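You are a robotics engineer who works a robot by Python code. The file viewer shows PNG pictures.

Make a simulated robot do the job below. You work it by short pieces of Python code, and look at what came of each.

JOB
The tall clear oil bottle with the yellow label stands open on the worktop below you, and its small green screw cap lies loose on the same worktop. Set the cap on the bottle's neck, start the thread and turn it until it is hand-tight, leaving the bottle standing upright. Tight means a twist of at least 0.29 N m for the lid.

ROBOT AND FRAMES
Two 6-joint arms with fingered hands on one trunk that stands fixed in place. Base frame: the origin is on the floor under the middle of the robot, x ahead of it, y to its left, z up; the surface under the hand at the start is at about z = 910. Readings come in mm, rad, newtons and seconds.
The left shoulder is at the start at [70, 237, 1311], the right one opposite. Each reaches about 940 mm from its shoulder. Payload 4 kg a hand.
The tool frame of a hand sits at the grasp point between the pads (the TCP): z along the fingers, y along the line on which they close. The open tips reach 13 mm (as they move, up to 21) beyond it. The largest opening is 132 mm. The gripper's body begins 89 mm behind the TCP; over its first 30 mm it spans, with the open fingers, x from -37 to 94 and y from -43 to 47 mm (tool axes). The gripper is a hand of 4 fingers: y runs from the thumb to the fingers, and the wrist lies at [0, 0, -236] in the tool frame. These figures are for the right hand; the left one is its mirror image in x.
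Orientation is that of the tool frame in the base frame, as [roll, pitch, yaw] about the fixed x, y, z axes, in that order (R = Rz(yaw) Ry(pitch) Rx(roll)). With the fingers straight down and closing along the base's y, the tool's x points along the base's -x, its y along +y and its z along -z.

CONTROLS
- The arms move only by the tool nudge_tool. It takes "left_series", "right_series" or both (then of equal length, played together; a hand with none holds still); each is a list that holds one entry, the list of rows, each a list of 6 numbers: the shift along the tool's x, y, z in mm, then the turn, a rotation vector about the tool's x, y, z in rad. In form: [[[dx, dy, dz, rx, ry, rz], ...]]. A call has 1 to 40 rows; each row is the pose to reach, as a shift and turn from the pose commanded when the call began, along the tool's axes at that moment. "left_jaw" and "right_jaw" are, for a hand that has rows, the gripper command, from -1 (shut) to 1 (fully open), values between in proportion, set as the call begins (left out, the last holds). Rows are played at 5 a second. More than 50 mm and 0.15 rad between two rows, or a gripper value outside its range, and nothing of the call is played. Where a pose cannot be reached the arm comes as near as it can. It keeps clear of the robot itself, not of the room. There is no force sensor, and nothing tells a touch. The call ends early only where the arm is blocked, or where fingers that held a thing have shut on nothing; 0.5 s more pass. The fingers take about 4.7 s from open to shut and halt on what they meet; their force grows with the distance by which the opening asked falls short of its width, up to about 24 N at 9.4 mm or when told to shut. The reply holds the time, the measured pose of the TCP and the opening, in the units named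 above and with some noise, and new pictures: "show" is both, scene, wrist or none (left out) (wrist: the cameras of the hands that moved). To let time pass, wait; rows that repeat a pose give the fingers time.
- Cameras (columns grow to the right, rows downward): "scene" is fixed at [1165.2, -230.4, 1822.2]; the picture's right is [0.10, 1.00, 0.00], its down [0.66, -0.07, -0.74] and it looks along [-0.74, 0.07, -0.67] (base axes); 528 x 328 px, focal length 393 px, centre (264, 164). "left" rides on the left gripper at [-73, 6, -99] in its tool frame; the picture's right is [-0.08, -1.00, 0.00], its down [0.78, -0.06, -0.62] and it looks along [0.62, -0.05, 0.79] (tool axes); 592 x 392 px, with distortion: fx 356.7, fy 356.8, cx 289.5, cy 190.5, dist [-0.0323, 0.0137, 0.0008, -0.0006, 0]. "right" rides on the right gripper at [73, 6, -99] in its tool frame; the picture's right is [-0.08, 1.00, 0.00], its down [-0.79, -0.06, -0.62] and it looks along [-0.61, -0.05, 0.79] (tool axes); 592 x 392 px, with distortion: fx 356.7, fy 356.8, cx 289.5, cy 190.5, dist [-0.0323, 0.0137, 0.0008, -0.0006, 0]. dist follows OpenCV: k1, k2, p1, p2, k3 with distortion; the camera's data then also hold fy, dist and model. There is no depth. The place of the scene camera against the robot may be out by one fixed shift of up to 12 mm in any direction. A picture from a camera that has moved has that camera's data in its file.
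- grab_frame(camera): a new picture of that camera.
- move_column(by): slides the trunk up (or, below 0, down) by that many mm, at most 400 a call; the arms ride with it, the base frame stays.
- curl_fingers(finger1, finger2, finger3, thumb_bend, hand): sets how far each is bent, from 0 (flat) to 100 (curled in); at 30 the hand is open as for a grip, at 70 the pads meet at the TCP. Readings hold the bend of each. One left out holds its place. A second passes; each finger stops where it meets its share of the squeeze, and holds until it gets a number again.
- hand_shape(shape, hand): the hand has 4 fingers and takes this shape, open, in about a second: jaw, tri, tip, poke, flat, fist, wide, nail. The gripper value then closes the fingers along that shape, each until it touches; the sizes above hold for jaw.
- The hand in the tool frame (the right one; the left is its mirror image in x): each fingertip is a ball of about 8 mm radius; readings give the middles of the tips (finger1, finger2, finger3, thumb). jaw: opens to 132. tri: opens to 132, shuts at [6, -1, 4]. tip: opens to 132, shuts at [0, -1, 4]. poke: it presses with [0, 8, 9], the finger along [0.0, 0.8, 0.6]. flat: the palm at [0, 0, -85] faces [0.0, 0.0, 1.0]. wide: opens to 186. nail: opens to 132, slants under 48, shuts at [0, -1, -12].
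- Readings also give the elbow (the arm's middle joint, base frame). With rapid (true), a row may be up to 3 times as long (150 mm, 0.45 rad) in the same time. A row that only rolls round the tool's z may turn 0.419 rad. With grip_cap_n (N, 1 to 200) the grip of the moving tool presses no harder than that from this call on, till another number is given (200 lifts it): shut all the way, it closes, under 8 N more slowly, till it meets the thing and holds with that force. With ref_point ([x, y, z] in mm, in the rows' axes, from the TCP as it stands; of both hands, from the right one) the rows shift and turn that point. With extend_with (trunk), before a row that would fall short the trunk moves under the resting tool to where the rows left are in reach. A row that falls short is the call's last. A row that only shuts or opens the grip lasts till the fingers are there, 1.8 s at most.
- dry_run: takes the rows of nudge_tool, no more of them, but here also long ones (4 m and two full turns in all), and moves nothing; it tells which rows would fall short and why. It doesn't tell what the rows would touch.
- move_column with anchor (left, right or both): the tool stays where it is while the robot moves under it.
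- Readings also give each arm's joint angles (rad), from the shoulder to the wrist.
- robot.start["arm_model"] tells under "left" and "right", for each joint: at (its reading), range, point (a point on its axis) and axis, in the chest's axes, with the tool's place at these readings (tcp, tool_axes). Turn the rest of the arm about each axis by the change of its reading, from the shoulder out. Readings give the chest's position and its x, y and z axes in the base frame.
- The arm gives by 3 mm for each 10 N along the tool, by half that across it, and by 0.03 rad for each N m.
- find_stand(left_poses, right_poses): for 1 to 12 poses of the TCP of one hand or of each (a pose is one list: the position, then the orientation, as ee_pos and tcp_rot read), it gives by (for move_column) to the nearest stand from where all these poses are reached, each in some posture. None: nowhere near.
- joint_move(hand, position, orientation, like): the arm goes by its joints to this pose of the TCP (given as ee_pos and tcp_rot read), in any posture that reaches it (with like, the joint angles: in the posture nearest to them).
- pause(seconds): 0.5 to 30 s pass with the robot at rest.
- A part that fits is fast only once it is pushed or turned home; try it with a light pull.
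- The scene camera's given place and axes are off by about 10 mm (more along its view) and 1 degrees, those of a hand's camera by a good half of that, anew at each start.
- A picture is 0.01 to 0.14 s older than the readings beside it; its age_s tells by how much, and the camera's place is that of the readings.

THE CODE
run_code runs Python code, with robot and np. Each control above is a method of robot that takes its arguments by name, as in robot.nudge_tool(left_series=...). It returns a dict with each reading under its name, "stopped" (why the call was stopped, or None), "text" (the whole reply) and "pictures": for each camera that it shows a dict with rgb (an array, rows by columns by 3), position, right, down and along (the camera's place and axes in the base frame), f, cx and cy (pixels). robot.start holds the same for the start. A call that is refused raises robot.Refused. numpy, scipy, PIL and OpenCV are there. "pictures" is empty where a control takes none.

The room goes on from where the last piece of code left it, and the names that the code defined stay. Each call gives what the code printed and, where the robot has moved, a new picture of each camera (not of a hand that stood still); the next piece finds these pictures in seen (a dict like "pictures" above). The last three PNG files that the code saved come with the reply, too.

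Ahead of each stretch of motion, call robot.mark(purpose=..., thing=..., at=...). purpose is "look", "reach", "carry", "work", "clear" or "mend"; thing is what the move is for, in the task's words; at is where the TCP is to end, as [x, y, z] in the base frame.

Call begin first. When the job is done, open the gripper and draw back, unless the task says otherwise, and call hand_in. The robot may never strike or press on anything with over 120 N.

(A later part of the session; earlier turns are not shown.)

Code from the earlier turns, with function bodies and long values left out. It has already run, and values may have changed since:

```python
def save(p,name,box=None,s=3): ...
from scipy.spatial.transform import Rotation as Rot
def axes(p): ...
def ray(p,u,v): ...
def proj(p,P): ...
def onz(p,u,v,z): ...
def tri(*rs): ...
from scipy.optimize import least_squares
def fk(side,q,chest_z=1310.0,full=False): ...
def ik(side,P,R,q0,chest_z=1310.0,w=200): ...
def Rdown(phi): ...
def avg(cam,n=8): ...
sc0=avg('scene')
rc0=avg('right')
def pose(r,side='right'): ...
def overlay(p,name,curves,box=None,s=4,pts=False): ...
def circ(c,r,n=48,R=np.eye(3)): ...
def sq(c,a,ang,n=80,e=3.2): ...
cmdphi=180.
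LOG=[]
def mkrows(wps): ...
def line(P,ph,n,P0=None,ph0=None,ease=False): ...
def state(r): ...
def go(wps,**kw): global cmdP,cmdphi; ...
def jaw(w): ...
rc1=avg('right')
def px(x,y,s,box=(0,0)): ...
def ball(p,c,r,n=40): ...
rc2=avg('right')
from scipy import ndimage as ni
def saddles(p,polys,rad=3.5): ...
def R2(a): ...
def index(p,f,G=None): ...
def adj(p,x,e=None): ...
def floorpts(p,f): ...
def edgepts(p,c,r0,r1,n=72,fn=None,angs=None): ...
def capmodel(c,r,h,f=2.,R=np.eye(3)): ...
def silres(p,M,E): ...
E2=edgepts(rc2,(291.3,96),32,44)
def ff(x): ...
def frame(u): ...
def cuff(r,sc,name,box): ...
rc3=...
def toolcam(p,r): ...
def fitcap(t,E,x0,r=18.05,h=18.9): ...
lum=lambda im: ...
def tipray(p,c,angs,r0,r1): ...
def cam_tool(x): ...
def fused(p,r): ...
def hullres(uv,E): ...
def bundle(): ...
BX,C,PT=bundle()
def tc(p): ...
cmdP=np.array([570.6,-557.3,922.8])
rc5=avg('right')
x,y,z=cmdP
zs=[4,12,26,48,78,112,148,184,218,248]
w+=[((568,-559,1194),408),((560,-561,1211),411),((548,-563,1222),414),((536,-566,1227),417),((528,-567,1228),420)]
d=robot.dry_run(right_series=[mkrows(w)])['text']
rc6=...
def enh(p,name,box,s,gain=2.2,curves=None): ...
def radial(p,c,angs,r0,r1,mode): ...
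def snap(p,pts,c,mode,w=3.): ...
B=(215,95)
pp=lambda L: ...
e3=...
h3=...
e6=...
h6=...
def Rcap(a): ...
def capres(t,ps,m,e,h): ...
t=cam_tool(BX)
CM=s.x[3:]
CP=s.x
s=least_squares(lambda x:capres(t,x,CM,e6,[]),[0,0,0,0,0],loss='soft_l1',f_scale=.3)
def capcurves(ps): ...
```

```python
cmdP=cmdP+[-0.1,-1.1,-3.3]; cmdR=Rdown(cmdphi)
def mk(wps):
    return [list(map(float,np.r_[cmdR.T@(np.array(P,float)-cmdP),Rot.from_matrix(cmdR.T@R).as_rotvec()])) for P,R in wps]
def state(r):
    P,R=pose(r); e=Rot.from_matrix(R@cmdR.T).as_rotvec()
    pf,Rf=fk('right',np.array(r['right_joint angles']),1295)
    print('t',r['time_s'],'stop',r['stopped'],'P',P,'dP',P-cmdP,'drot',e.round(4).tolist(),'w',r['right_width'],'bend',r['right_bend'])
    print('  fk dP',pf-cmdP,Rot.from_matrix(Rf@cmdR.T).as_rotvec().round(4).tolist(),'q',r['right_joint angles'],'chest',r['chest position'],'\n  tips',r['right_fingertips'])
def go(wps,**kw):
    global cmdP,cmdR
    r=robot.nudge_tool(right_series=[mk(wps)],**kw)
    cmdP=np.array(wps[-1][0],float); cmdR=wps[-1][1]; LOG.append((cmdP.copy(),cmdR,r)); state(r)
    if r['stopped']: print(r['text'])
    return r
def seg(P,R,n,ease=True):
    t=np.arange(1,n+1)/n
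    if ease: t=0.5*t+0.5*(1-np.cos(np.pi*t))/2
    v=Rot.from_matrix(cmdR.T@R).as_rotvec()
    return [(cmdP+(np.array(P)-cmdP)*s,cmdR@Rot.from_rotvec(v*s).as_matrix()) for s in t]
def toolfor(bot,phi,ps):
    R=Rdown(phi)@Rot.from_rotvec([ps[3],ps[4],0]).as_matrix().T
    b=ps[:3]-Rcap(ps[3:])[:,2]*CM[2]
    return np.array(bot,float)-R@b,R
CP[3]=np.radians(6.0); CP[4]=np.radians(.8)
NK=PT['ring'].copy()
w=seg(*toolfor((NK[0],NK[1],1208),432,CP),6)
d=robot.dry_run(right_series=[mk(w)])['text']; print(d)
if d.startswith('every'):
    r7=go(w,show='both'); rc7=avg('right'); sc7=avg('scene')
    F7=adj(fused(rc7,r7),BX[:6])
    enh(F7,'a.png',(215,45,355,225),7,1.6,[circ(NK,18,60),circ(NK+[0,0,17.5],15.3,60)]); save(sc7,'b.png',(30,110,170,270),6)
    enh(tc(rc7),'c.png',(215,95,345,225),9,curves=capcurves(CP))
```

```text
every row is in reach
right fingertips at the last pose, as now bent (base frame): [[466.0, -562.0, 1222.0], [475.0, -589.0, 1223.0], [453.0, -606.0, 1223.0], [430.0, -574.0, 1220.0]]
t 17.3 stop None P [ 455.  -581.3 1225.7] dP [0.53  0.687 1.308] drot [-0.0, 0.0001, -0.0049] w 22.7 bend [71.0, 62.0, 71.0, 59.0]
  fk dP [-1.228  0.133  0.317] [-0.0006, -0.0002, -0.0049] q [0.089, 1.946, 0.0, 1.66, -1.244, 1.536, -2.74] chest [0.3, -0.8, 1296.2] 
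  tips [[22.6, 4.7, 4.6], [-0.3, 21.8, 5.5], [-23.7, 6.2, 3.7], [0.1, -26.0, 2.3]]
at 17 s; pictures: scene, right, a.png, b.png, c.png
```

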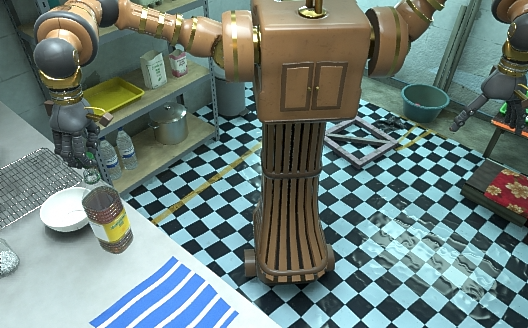

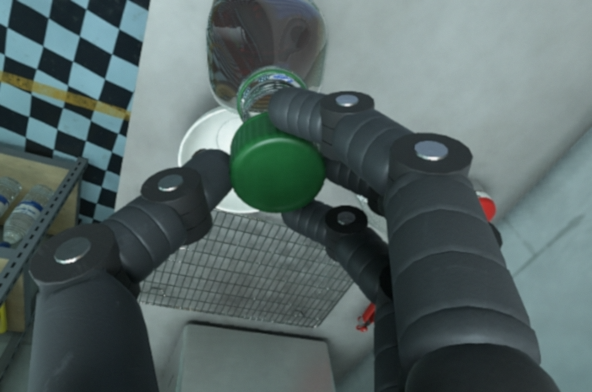

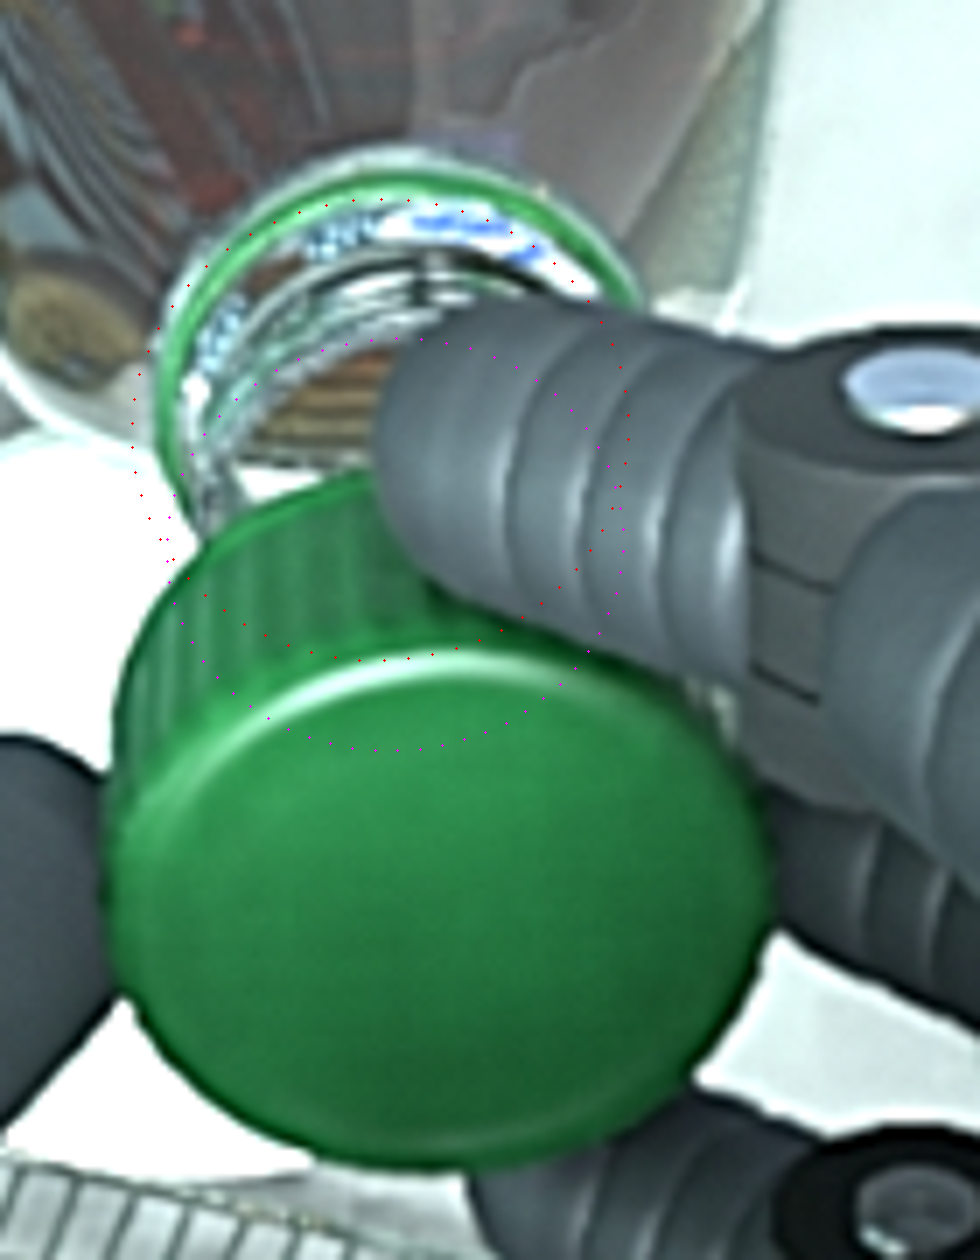

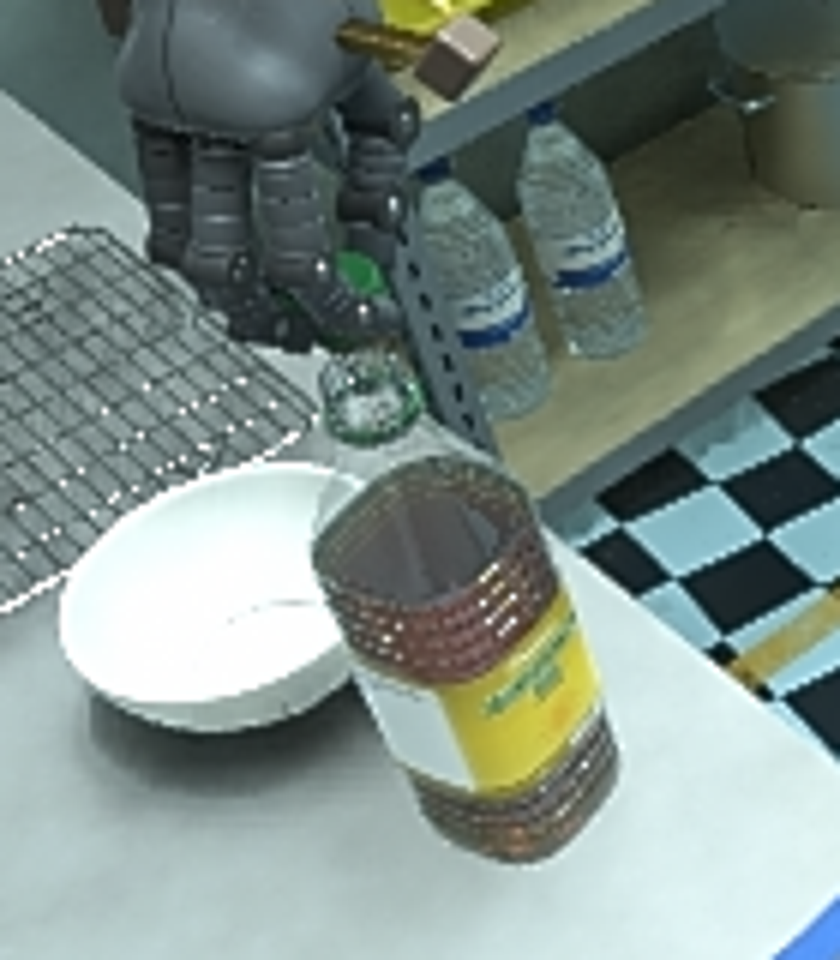

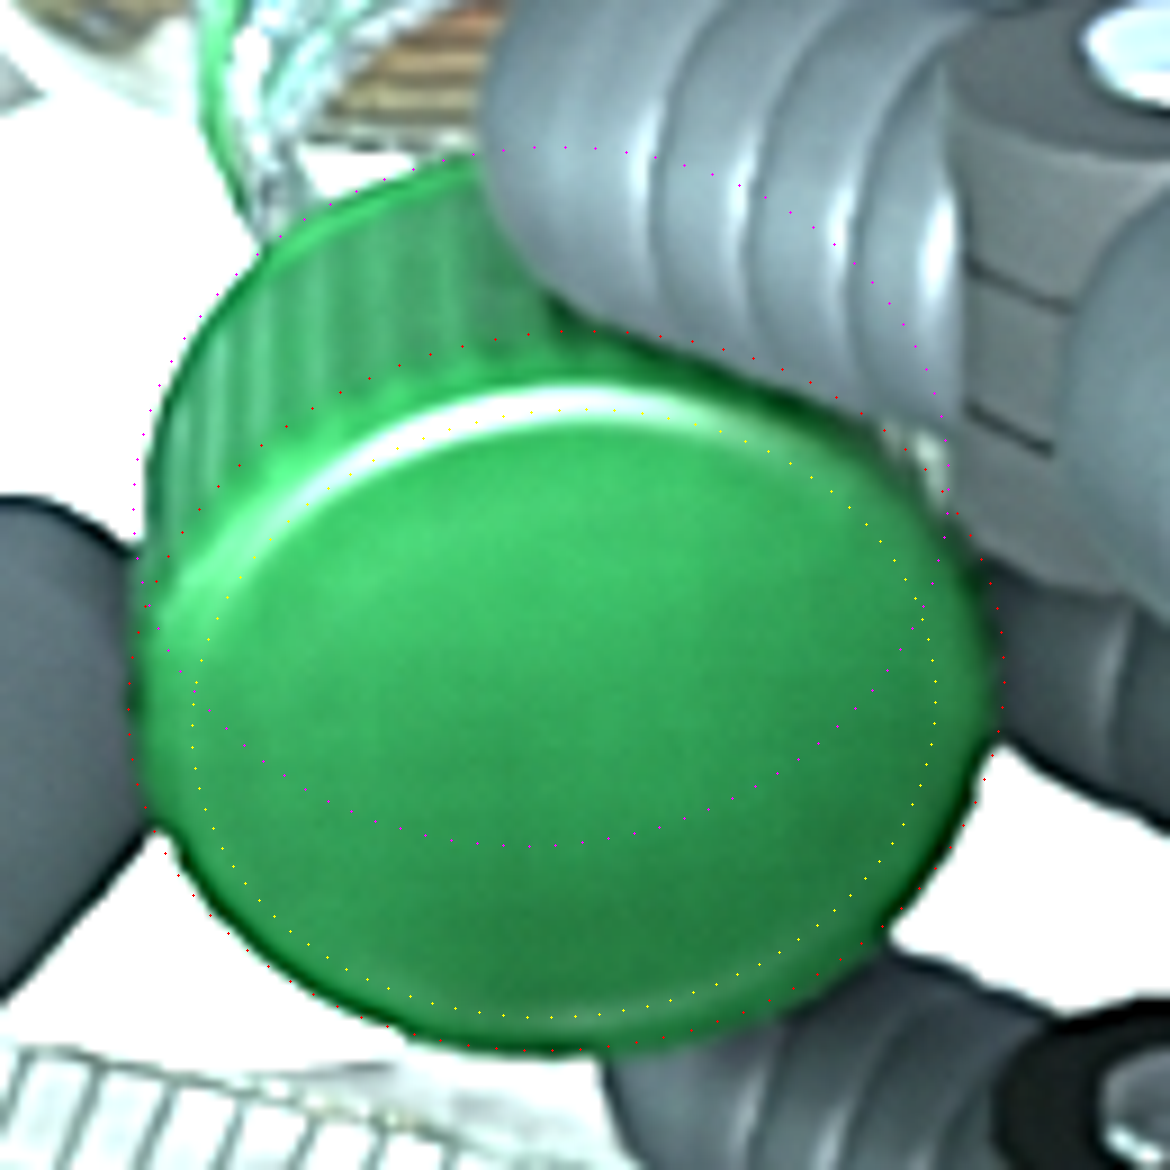

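```python
def greenridge(p,c,angs,r0,r1,sy=1.):
    im=np.asarray(p['rgb'],float); g=(im[...,1]-(im[...,0]+im[...,2])/2)/(im.mean(2)+20); out=[]
    for t in np.radians(angs):
        rr=np.arange(r0,r1,.1); X=np.c_[c[0]+rr*np.cos(t),c[1]+sy*rr*np.sin(t)]; a=ni.map_coordinates(g,[X[:,1],X[:,0]],order=3)
        wv=np.clip(a-(a.max()*.6+a.min()*.4),0,None); out.append(wv@X/wv.sum())
    return np.array(out)
G7=greenridge(rc7,(272.5,103),np.arange(165,326,8),28,39)
G1=greenridge(rc1,(298.8,276.8),np.r_[np.arange(170,371,12),np.arange(65,116,10)],18,28,.64)
G0_=greenridge(rc0,(186.6,65.6),np.arange(215,400,12),14,23)
def ringfit(p,G,z,r):
    X=np.array([onz(p,*g,z)[:2] for g in G]); s=least_squares(lambda x:np.linalg.norm(X-x[:2],axis=1)-(x[2] if r is None else r),np.r_[X.mean(0),17]); return s.x,s.fun.std()
for z in (1162,1163,1164,1165):
    print(z,[ (ringfit(p,G,z,None)[0].round(1).tolist()) for p,G in((C['0'],G0_),(C['1'],G1),(F7,G7))])
e7=snap(rc7,e6,(277,162),'edge',2)
s=least_squares(lambda x:capres(t,x,CM,e7,[]),CP,loss='soft_l1',f_scale=.3); print('held',s.x[:3],np.degrees(s.x[3:]))
for ps in (CP,s.x):
    b=ps[:3]-Rcap(ps[3:])[:,2]*CM[2]; print('cap bottom',F7['P']+F7['R']@b,'top',F7['P']+F7['R']@ps[:3])
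print(F7['P']-cmdP)
```

```text
1162 [[455.4, -584.5, 17.9], [450.6, -583.2, 17.5], [455.2, -583.3, 17.8]]
1163 [[455.1, -584.1, 17.8], [451.8, -582.9, 17.4], [455.3, -582.8, 17.7]]
1164 [[454.8, -583.8, 17.8], [453.0, -582.7, 17.3], [455.5, -582.4, 17.6]]
1165 [[454.4, -583.5, 17.7], [454.3, -582.4, 17.2], [455.6, -582.0, 17.5]]
held [-0.778 -1.198 -0.726] [ 5.799 -2.226]
cap bottom [ 453.311 -581.816 1208.955] top [ 453.316 -581.812 1226.405]
cap bottom [ 453.179 -582.348 1208.53 ] top [ 453.416 -581.452 1225.955]
[0.391 0.868 0.955]
at 17 s; pictures: none, as the robot has not moved
```

```python
CP[4]=0.; CP[0]=-1.0; CP[2]=-1.0
def botof(P,R,ps): return P+R@(ps[:3]-Rcap(ps[3:])[:,2]*CM[2])
AX=botof(cmdP,cmdR,CP)[:2]+[2.0,-0.3]; print(AX)
robot.mark(purpose='carry',thing='green screw cap',at=toolfor((*AX,1171),432,CP)[0].tolist())
r8=go(seg(*toolfor((*AX,1184),434,CP),4),show='both'); rc8=avg('right')
F8=adj(fused(rc8,r8),BX[:6]); print('cap bottom',botof(F8['P'],F8['R'],CP))
NK=np.array([455.2,-582.3,1164.5])
enh(F8,'a.png',(215,65,345,225),8,1.6,[circ(NK,17.6,60),circ(NK+[0,0,17.5],15.3,60)])
```

```text
[ 454.917 -583.076]
t 18.6 stop None P [ 456.3 -582.3 1201.1] dP [-0.077  0.154  0.526] drot [0.0009, 0.003, -0.0055] w 22.7 bend [71.0, 62.0, 71.0, 59.0]
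  fk dP [-0.403 -0.047  0.111] [0.001, 0.0037, -0.004] q [0.087, 1.88, 0.0, 1.669, -1.292, 1.534, -2.765] chest [0.4, -0.6, 1296.2] 
  tips [[22.6, 4.7, 4.6], [-0.3, 21.8, 5.5], [-23.7, 6.2, 3.7], [0.1, -26.0, 2.3]]
cap bottom [ 455.15  -582.813 1184.361]
at 19 s; pictures: scene, right, a.png
```

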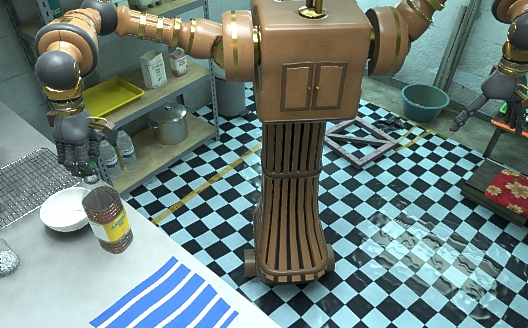

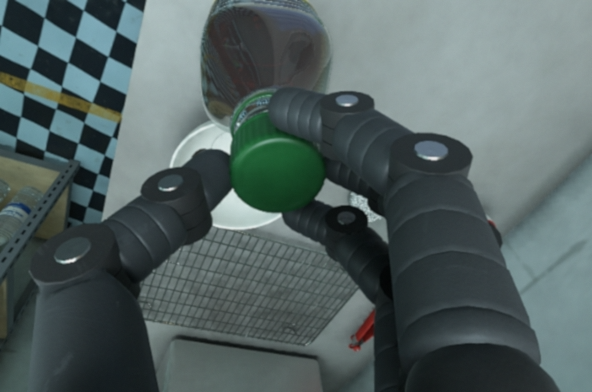

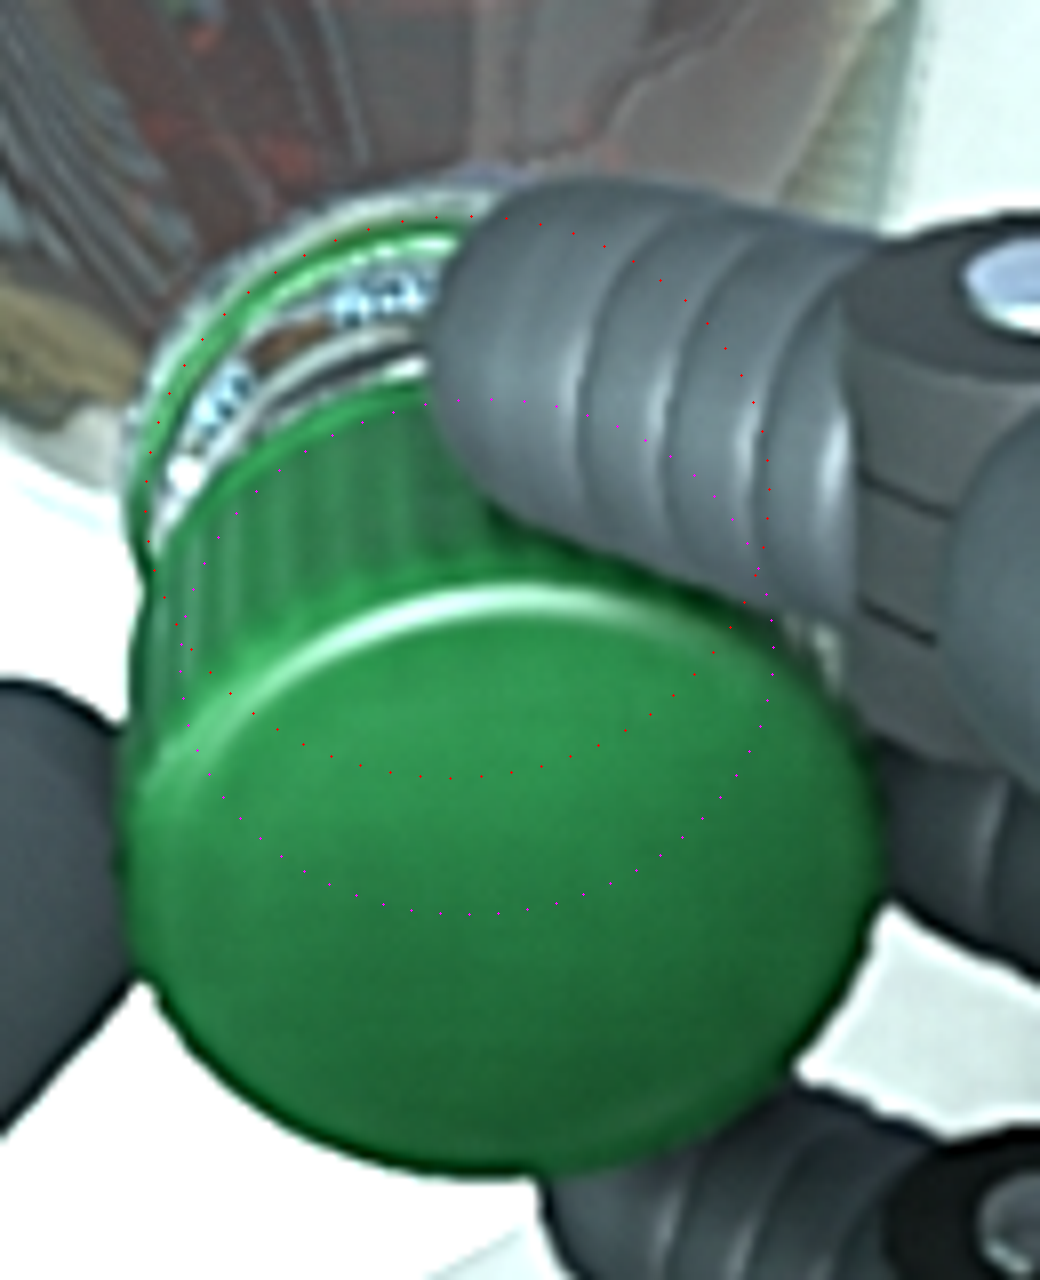

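```python
AX=AX+[0,0.3]
def look(r):
    rc=avg('right'); F=adj(fused(rc,r),BX[:6]); print('cap bottom (if unmoved in grip)',botof(F['P'],F['R'],CP))
    cc=[F['P']+c@F['R'].T for c in capcurves(CP)]
    enh(F,'a.png',(180,65,380,245),6,1.6,[circ(NK,17.6,60)]+cc[:2]); return rc,F
r9=go(seg(*toolfor((*AX,1174),434,CP),4),show='both'); rc9,F9=look(r9)
```

```text
t 19.8 stop None P [ 455.2 -580.7 1195.4] dP [-1.177  1.454  4.826] drot [-0.0023, 0.0029, 0.0015] w 22.5 bend [71.0, 61.0, 72.0, 59.0]
  fk dP [-0.928  0.119  3.78 ] [-0.0034, 0.0031, 0.0017] q [0.099, 1.852, 0.0, 1.682, -1.323, 1.545, -2.758] chest [0.6, 0.7, 1296.7] 
  tips [[22.6, 4.7, 4.6], [-0.4, 22.8, 4.9], [-23.1, 3.9, 3.1], [0.0, -24.5, 2.6]]
cap bottom (if unmoved in grip) [ 453.845 -580.998 1178.8  ]
at 20 s; pictures: scene, right, a.png
```

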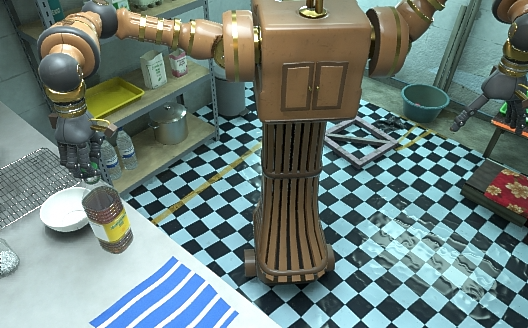

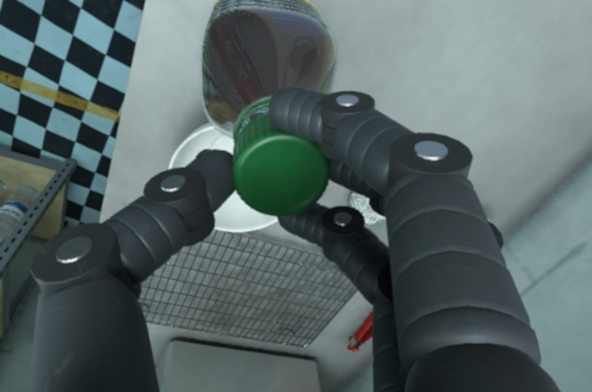

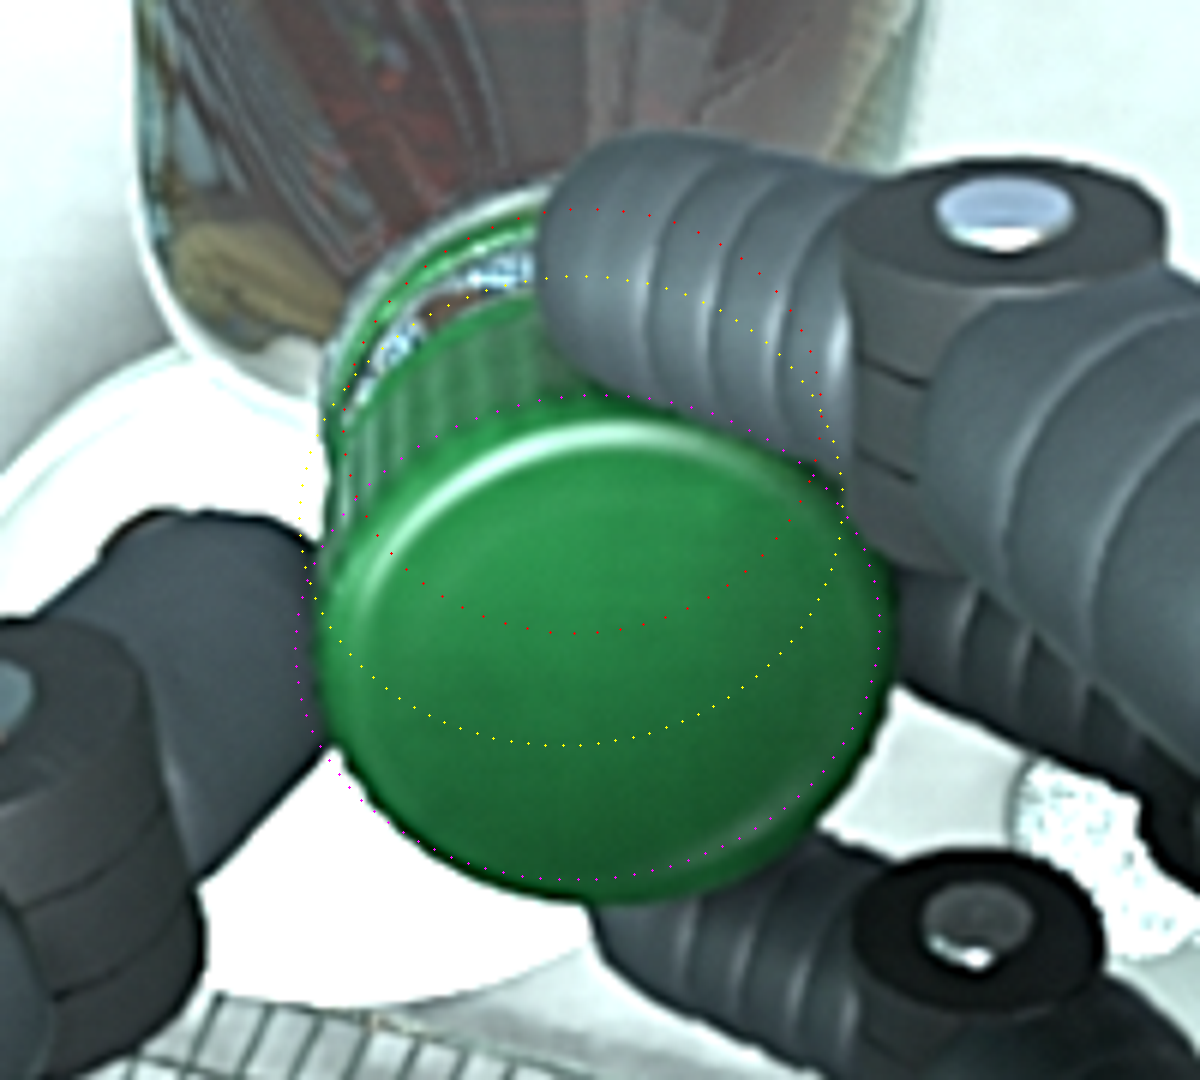

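```python
def fitheld(rc,e_guess,c,ps0,w=3):
    e=snap(rc,e_guess,c,'edge',w)
    s=least_squares(lambda x:capres(t,x,CM,e,[]),ps0,loss='soft_l1',f_scale=.3); return s.x,e,np.abs(s.fun).mean()
B9=(180,65); p9=lambda L:[px(x,y,6,B9) for x,y in L]
g=p9([(520,297),(480,308),(440,331),(400,362),(360,410),(328,480),(322,530),(315,620),(320,700),(350,765),(400,828),(470,878),(540,900),(580,905),(660,900),(740,875),(830,795),(870,735),(898,640),(895,590)])
ps9,e9,er=fitheld(rc9,g,(280,165),CP); print(ps9[:3],np.degrees(ps9[3:]),er)
print('cap bottom',botof(F9['P'],F9['R'],ps9),'top',F9['P']+F9['R']@ps9[:3])
cc=proj(F9,NK)[0]; G9=greenridge(rc9,cc,np.arange(190,255,6),35,45,.9)
for z in(1164,1164.5,1165): print(ringfit(F9,G9,z,17.55))
cc=proj(F8,NK)[0]; G8=greenridge(rc8,cc,np.arange(180,265,6),34,44,.92); print('8',ringfit(F8,G8,1164.5,17.55))
enh(tc(rc9),'a.png',(215,85,345,225),9,1.8,curves=capcurves(ps9)[:2])
sc9=avg('scene'); save(sc9,'b.png',(55,130,135,215),12); save(sc0,'c.png',(55,130,135,215),12)
```

```text
[ 0.975  0.273 -2.836] [ 6.16  -8.514] 0.6132590438664737
cap bottom [ 454.787 -581.887 1180.964] top [ 455.603 -579.379 1198.213]
(array([ 455.843, -582.459,   17.   ]), np.float64(0.42796336400552853))
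(array([ 455.941, -582.247,   17.   ]), np.float64(0.42871223679677234))
(array([ 456.038, -582.034,   17.   ]), np.float64(0.4294506066884084))
8 (array([ 454.905, -582.906,   17.   ]), np.float64(0.10174611201979551))
at 20 s; pictures: a.png, b.png, c.png
```

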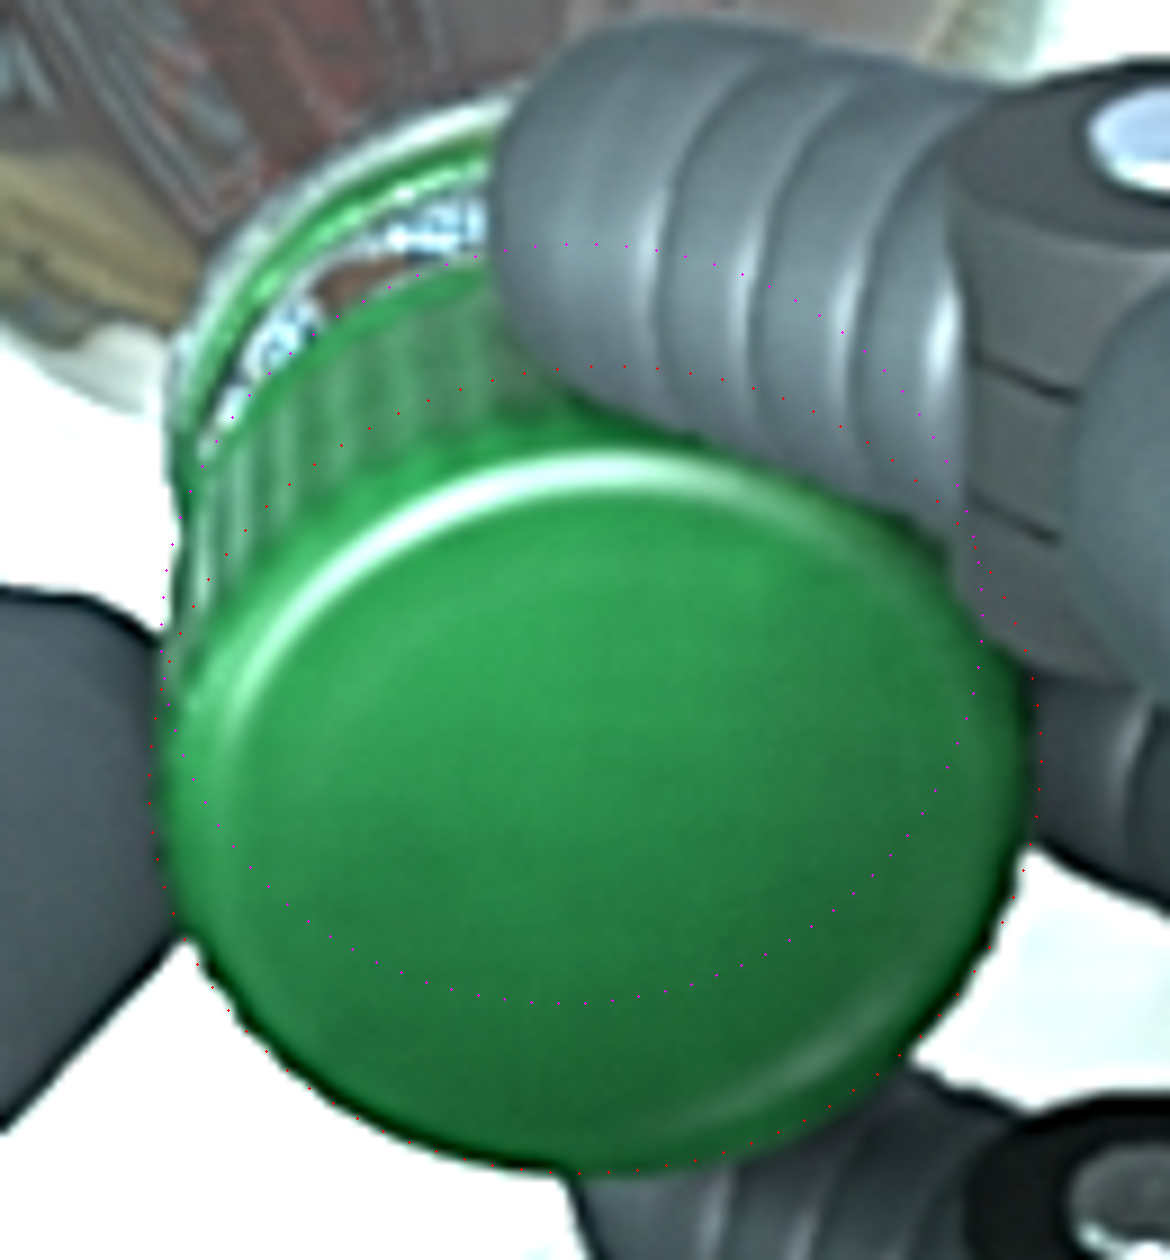

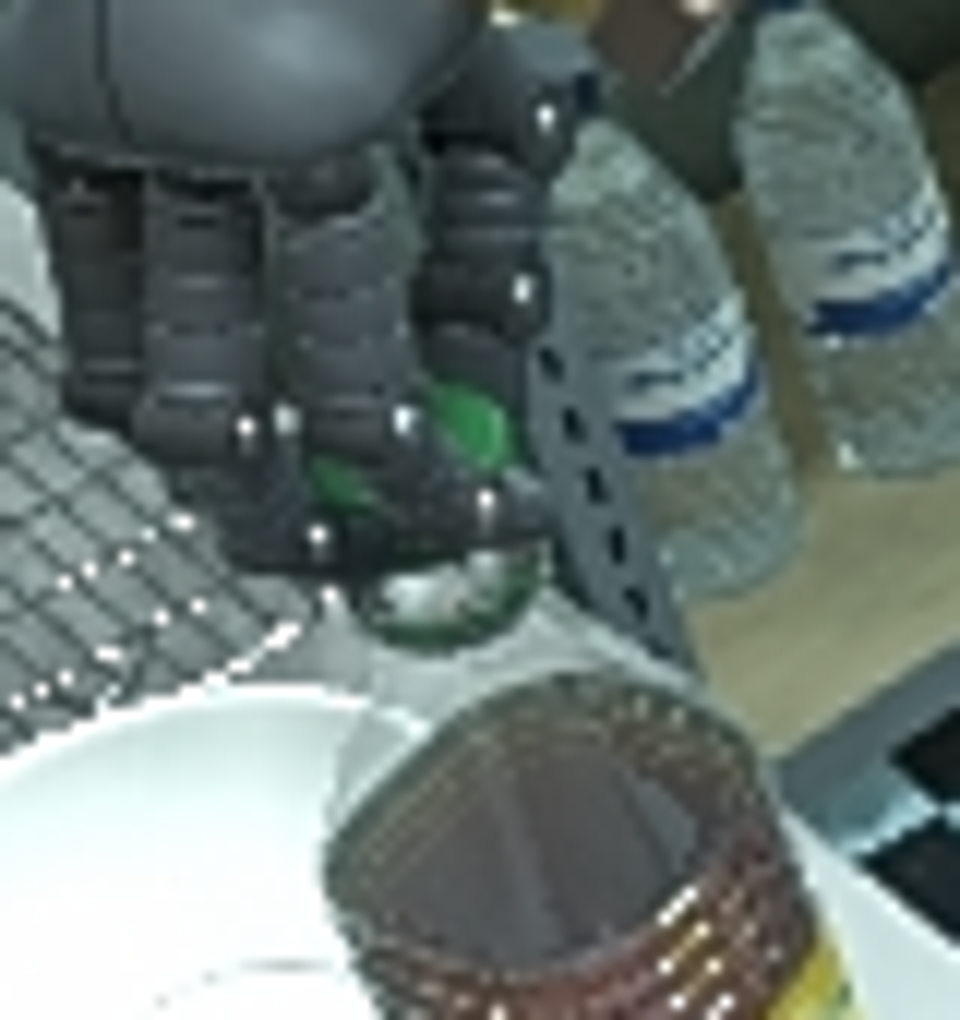

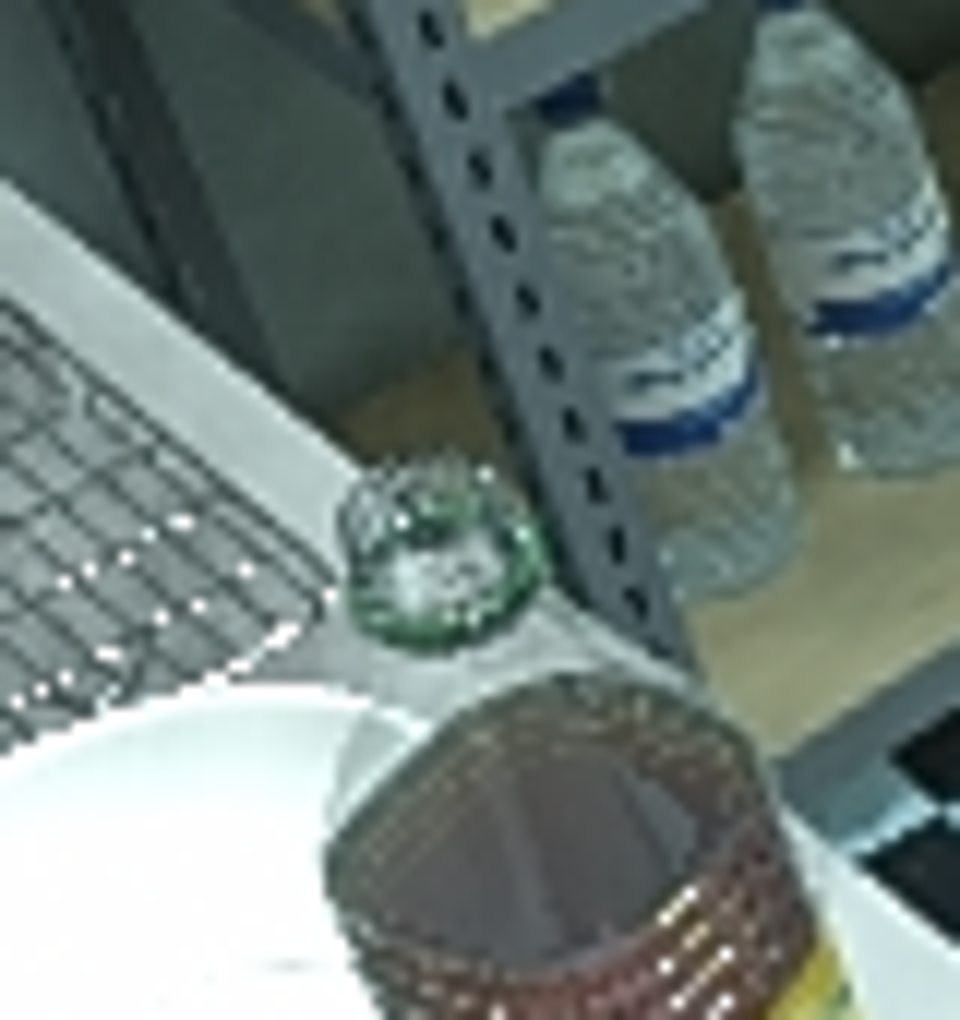

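```python
def snap2(p,pts,c,w=2.5):
    im=(np.asarray(p['rgb'],float)/255)**2.2; out=[]
    for q in pts:
        q=np.array(q,float); n=q-c; n/=np.linalg.norm(n); rr=np.arange(-w-3,w+3,.05); X=q+rr[:,None]*n
        a=np.array([ni.map_coordinates(im[...,k],[X[:,1],X[:,0]],order=3) for k in range(3)])
        d=np.linalg.norm(ni.gaussian_filter1d(a,10,axis=1,order=1),axis=0); d[np.abs(rr)>w]=-1; out.append(X[d.argmax()])
    return np.array(out)
e3b=snap2(rc3,e3,(286,160)); e2b=snap2(rc2,E2,(291.3,96))
dz=(C['2']['position']-C['3']['position'])
def fm(x):
    m=np.r_[x[6:9],0,0,0]
    return np.r_[capres(t,np.r_[x[:3],0,0],m,e3b,[]),capres(t,np.r_[x[3:6],0,0],m,e2b,[])*.5,(x[5]-x[2]-61.7)*.3,(x[6]-x[7])*1.]
s=least_squares(fm,[.8,1.7,-2.4,0,0,60,18,18,17],loss='soft_l1',f_scale=.15); print(s.x,np.abs(s.fun).mean()); CM2=np.r_[s.x[6:9],15,0,0]
e8=e7
for nm,rc,e,c,F in(('6',rc6,e6,(277,162),None),('7',rc7,e7,(277,162),F7),('8',rc8,e7,(277,162),F8),('9',rc9,e9,(280,165),F9)):
    eb=snap2(rc,e,c); s=least_squares(lambda x:capres(t,x,CM2,eb,[]),CP,loss='cauchy',f_scale=.25); ps=s.x
    print(nm,ps[:3],np.degrees(ps[3:]),s.fun.round(1))
    if F: print('   bottom',F['P']+F['R']@(ps[:3]-Rcap(ps[3:])[:,2]*CM2[2]),'axis',F['R']@Rcap(ps[3:])[:,2])
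```

```text
[ 2.589  1.945 -4.89   1.279  3.654 56.787 17.824 18.115 17.385] 0.19001456091086302
6 [-0.271 -0.819 -3.349] [6.462 3.213] [ 1.7 -0.3  0.   0.1  0.2  0.1 -0.5 -1.6 -0.6  0.1 -0.2 -0.1 -0.1  0.1  0.2 -2.3 -2.1  0.3  0.  -0.2 -0. ]
7 [ 1.208 -0.887 -3.964] [ 5.508 -1.207] [-0.8  0.1  0.1 -0.  -0.1  0.1 -2.7 -2.8 -1.9  0.1 -0.2  0.1 -0.1  0.  -0.   0.2 -0.1  0.1 -0.1 -3.2 -3.8]
   bottom [ 453.973 -580.142 1211.806] axis [0.003 0.036 0.999]
8 [ 2.548  0.364 -4.766] [10.909 -3.32 ] [ 0.   0.   0.7 -0.2  1.  -1.2 -2.9 -1.2 -0.1  1.4  0.5  0.2 -0.2 -0.1  0.1  0.1  0.2 -0.  -0.5 -4.7 -6.4]
   bottom [ 455.501 -580.262 1188.422] axis [0.102 0.03  0.994]
9 [ 1.879  0.307 -5.058] [ 5.744 -6.72 ] [ 2.1  3.8  0.  -0.   1.5  0.3 -0.2 -2.  -2.2  0.  -0.1 -0.   0.   0.6 -0.1  0.   0.2 -0.1 -2.6 -2. ]
   bottom [ 455.127 -580.466 1183.164] axis [0.031 0.116 0.993]
at 20 s; pictures: none, as the robot has not moved
```

```python
CPa=np.array([1.0,0.0,-3.3,np.radians(6),np.radians(-6.)])
b0=botof(cmdP,cmdR,CPa); print(b0)
sh=Rdown(434)@[-1.4,-0.5,0]
CP=CPa.copy()
bl=CP[:3]-Rcap(CP[3:])[:,2]*CM[2]
Rend=toolfor(b0,434,CP)[1]; v=Rot.from_matrix(cmdR.T@Rend).as_rotvec()
w=[]
for dz_,f,g_ in[(1.8,.2,0),(3,.6,0),(3,1,0),(2.5,1.1,.15),(1.5,1,.4),(.5,.9,.7),(0,.8,.9),(-.5,.8,1)]:
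    R=cmdR@Rot.from_rotvec(v*g_).as_matrix(); w.append((b0+sh*f+[0,0,dz_]-R@bl,R))
robot.mark(purpose='carry',thing='green screw cap',at=w[-1][0].tolist())
r10=go(w,show='both'); rc10,F10=look(r10); print(botof(cmdP,cmdR,CP))
```

```text
[ 455.813 -582.846 1176.501]
t 21.7 stop None P [ 453.9 -584.1 1190.8] dP [-1.377  0.434  0.717] drot [-0.002, 0.0021, -0.0019] w 22.1 bend [71.0, 61.0, 72.0, 59.0]
  fk dP [-1.161  0.499  0.993] [-0.0026, 0.0027, -0.0007] q [0.218, 1.707, 0.0, 1.637, -1.36, 1.648, -2.786] chest [0.6, 0.4, 1295.9] 
  tips [[22.6, 4.7, 4.6], [-0.4, 22.8, 4.9], [-23.2, 3.6, 3.6], [-0.1, -25.3, 2.5]]
cap bottom (if unmoved in grip) [ 453.94  -583.048 1176.791]
[ 455.12  -583.812 1176.001]
at 22 s; pictures: scene, right, a.png
```

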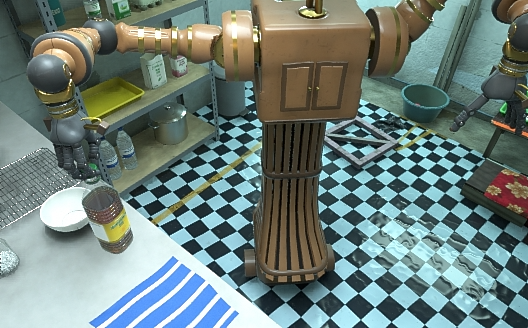

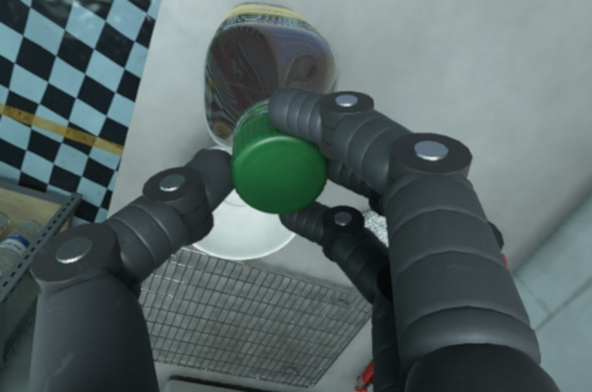

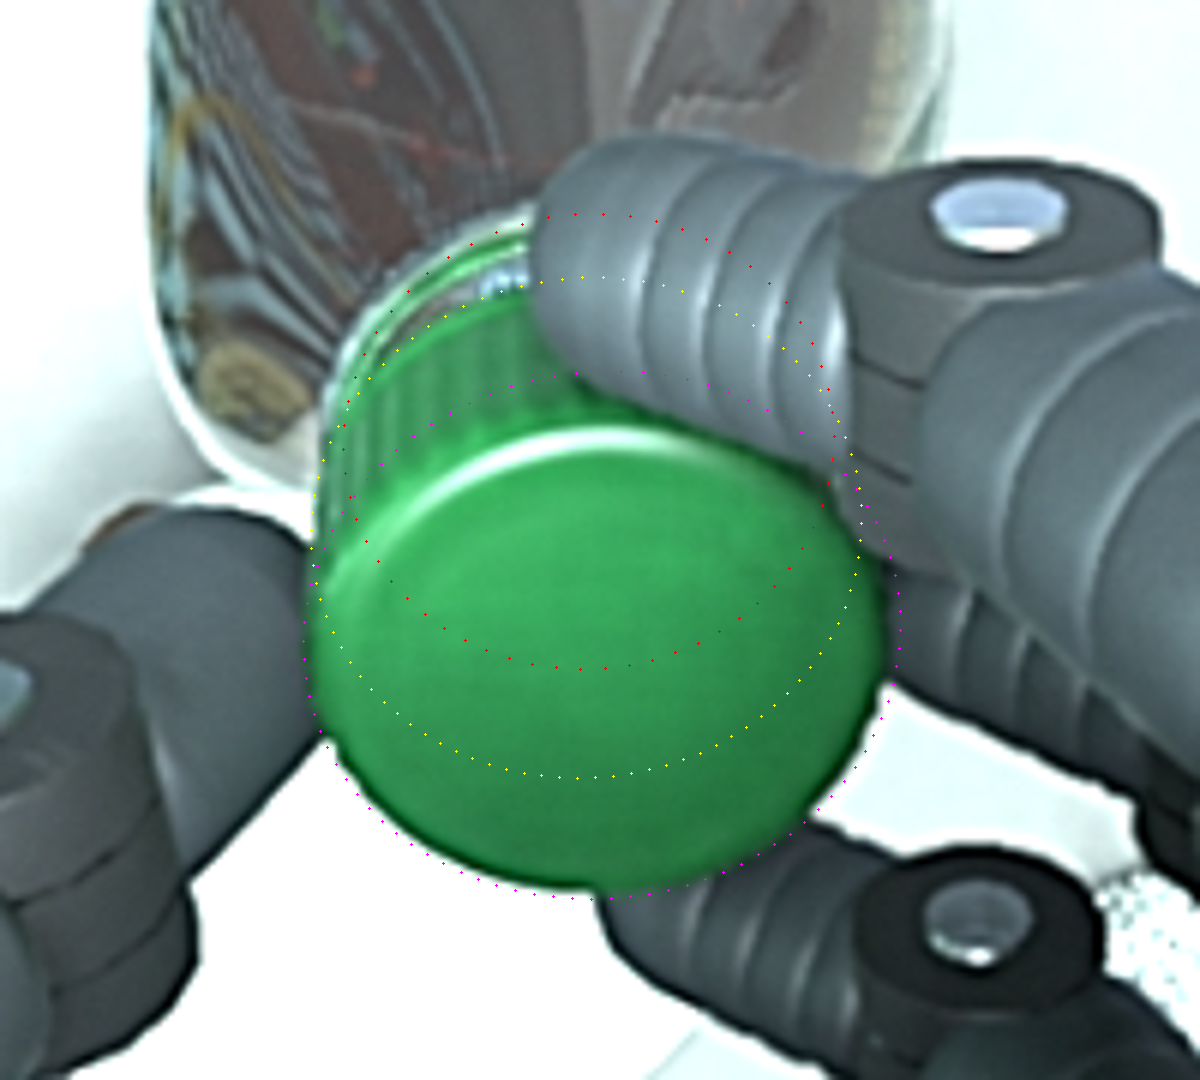

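```python
g=p9([(520,287),(480,298),(440,320),(400,350),(360,395),(322,480),(317,530),(310,620),(316,700),(350,765),(400,824),(470,868),(540,888),(580,891),(660,888),(740,862),(830,790),(868,725),(891,640),(888,590)])
ps10,e10,er=fitheld(rc10,g,(280,165),CP); print(ps10[:3],np.degrees(ps10[3:]),er)
print('cap bottom',botof(F10['P'],F10['R'],ps10),'top',F10['P']+F10['R']@ps10[:3])
cc=proj(F10,NK)[0]; G10=greenridge(rc10,cc,np.arange(215,255,5),37,45,.9); print(ringfit(F10,G10,1164.5,17.55))
enh(tc(rc10),'a.png',(215,85,345,225),9,1.8,curves=capcurves(ps10)[:2])
sc10=avg('scene'); save(sc10,'b.png',(55,130,135,215),12)
```

```text
[-0.397 -0.371 -1.39 ] [ 5.752 -3.742] 0.47581734960710803
cap bottom [ 453.714 -583.509 1174.732] top [ 453.485 -584.112 1192.17 ]
(array([ 455.753, -582.999,   17.   ]), np.float64(0.36484997496425464))
at 22 s; pictures: a.png, b.png
```

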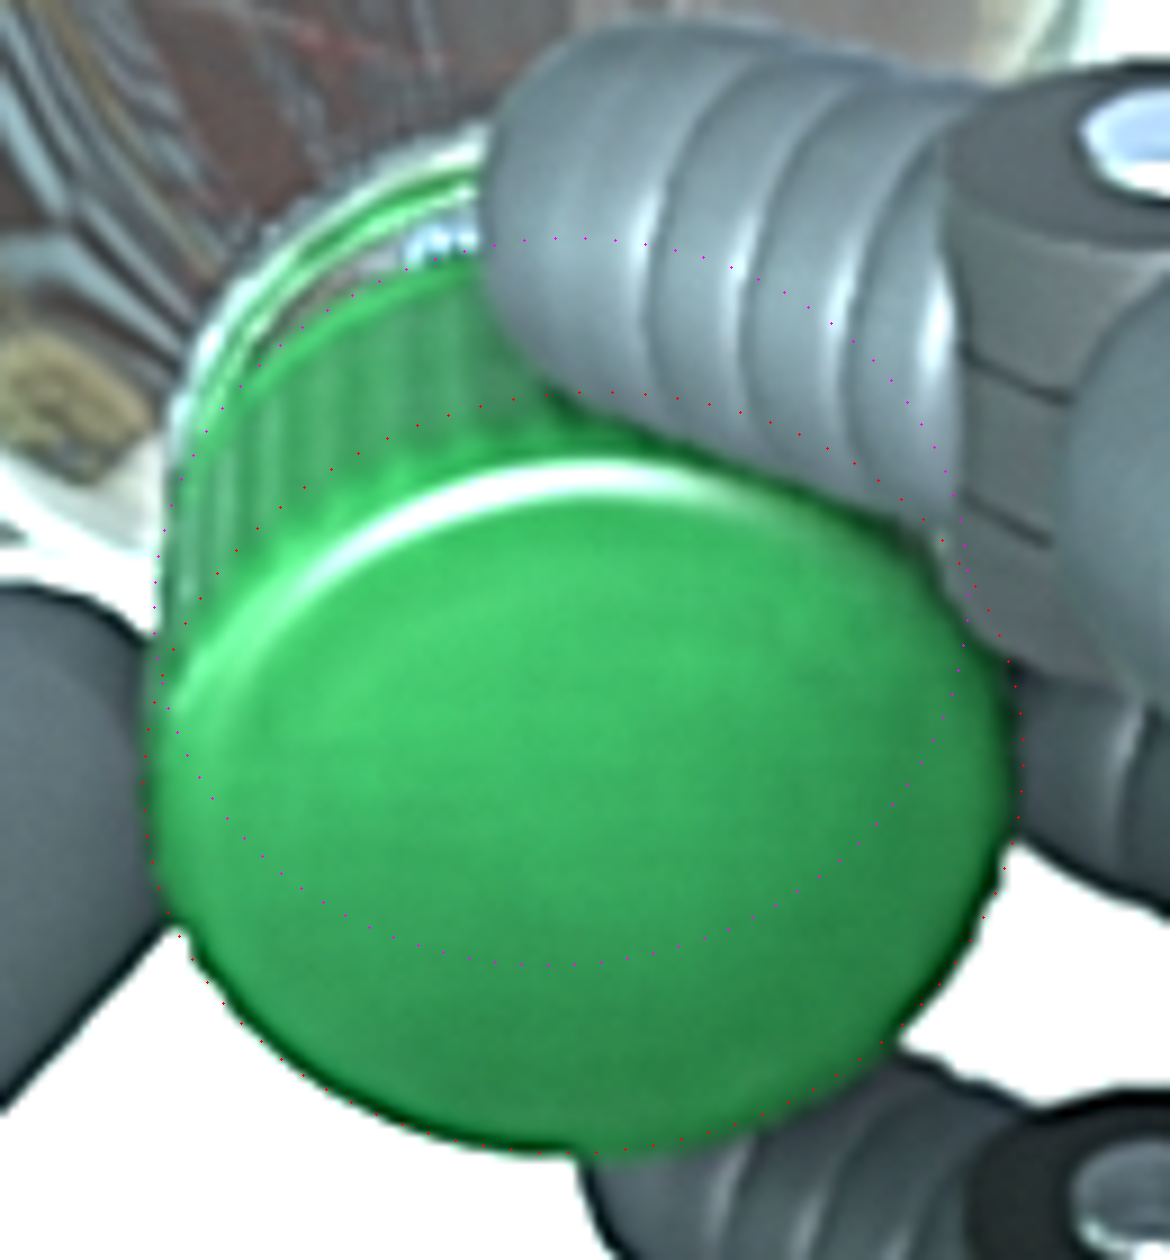

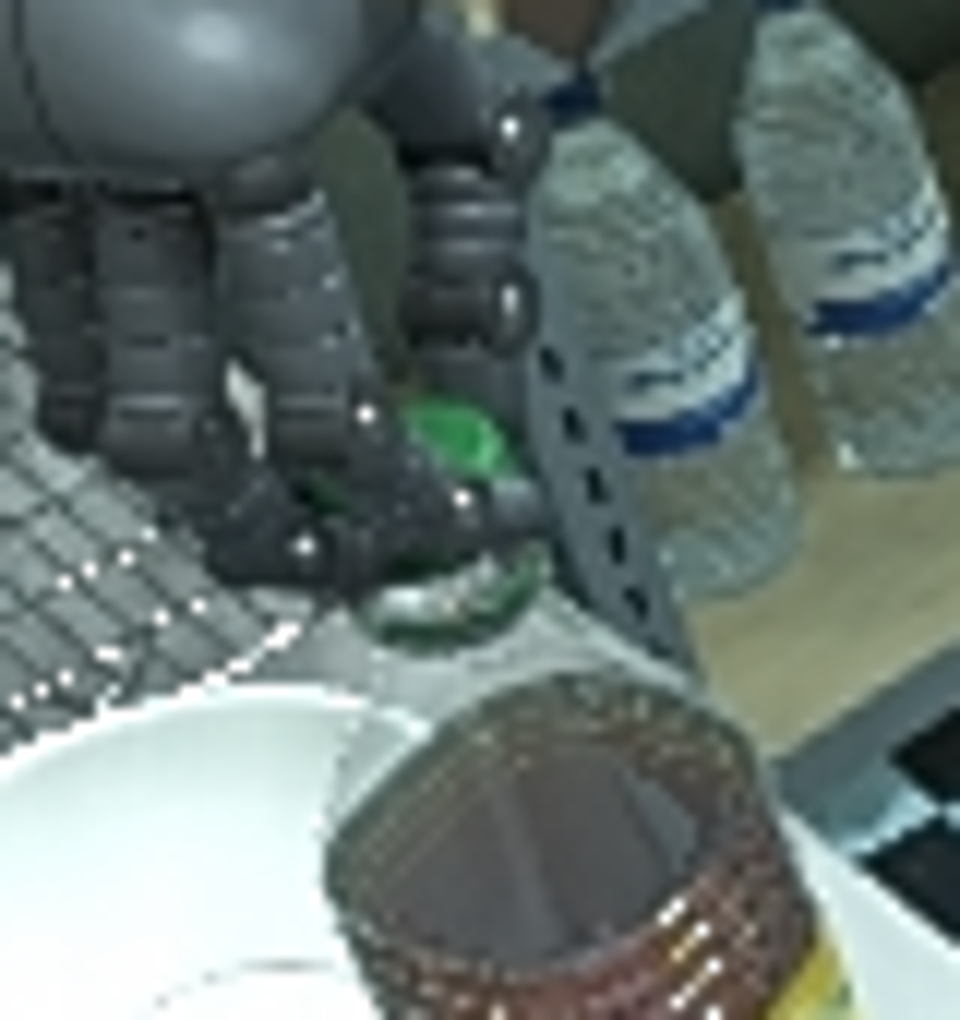

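```python
CP=np.array([0,-0.4,-2.0,np.radians(5.7),np.radians(-2.8)])
print('cmd bottom now',botof(cmdP,cmdR,CP))
AX=np.array([455.2,-583.7])
robot.mark(purpose='carry',thing='green screw cap',at=toolfor((*AX,1170),434,CP)[0].tolist())
r11=go(seg(*toolfor((*AX,1170),434,CP),5),show='both'); rc11,F11=look(r11)
sc11=avg('scene'); save(sc11,'b.png',(55,130,135,215),12)
```

```text
cmd bottom now [ 454.993 -583.655 1174.597]
t 23.3 stop None P [ 454.  -583.5 1186.3] dP [-1.8    0.272  0.798] drot [0.0005, 0.0009, 0.0041] w 22.0 bend [71.0, 61.0, 72.0, 59.0]
  fk dP [-1.343  0.529  0.662] [0.0006, 0.0009, 0.0019] q [0.154, 1.765, 0.0, 1.663, -1.353, 1.597, -2.772] chest [0.7, 0.1, 1295.9] 
  tips [[22.6, 4.7, 4.6], [-0.4, 22.8, 4.9], [-23.2, 3.6, 3.6], [-0.1, -25.3, 2.5]]
cap bottom (if unmoved in grip) [ 453.721 -583.179 1170.553]
at 23 s; pictures: scene, right, a.png, b.png
```

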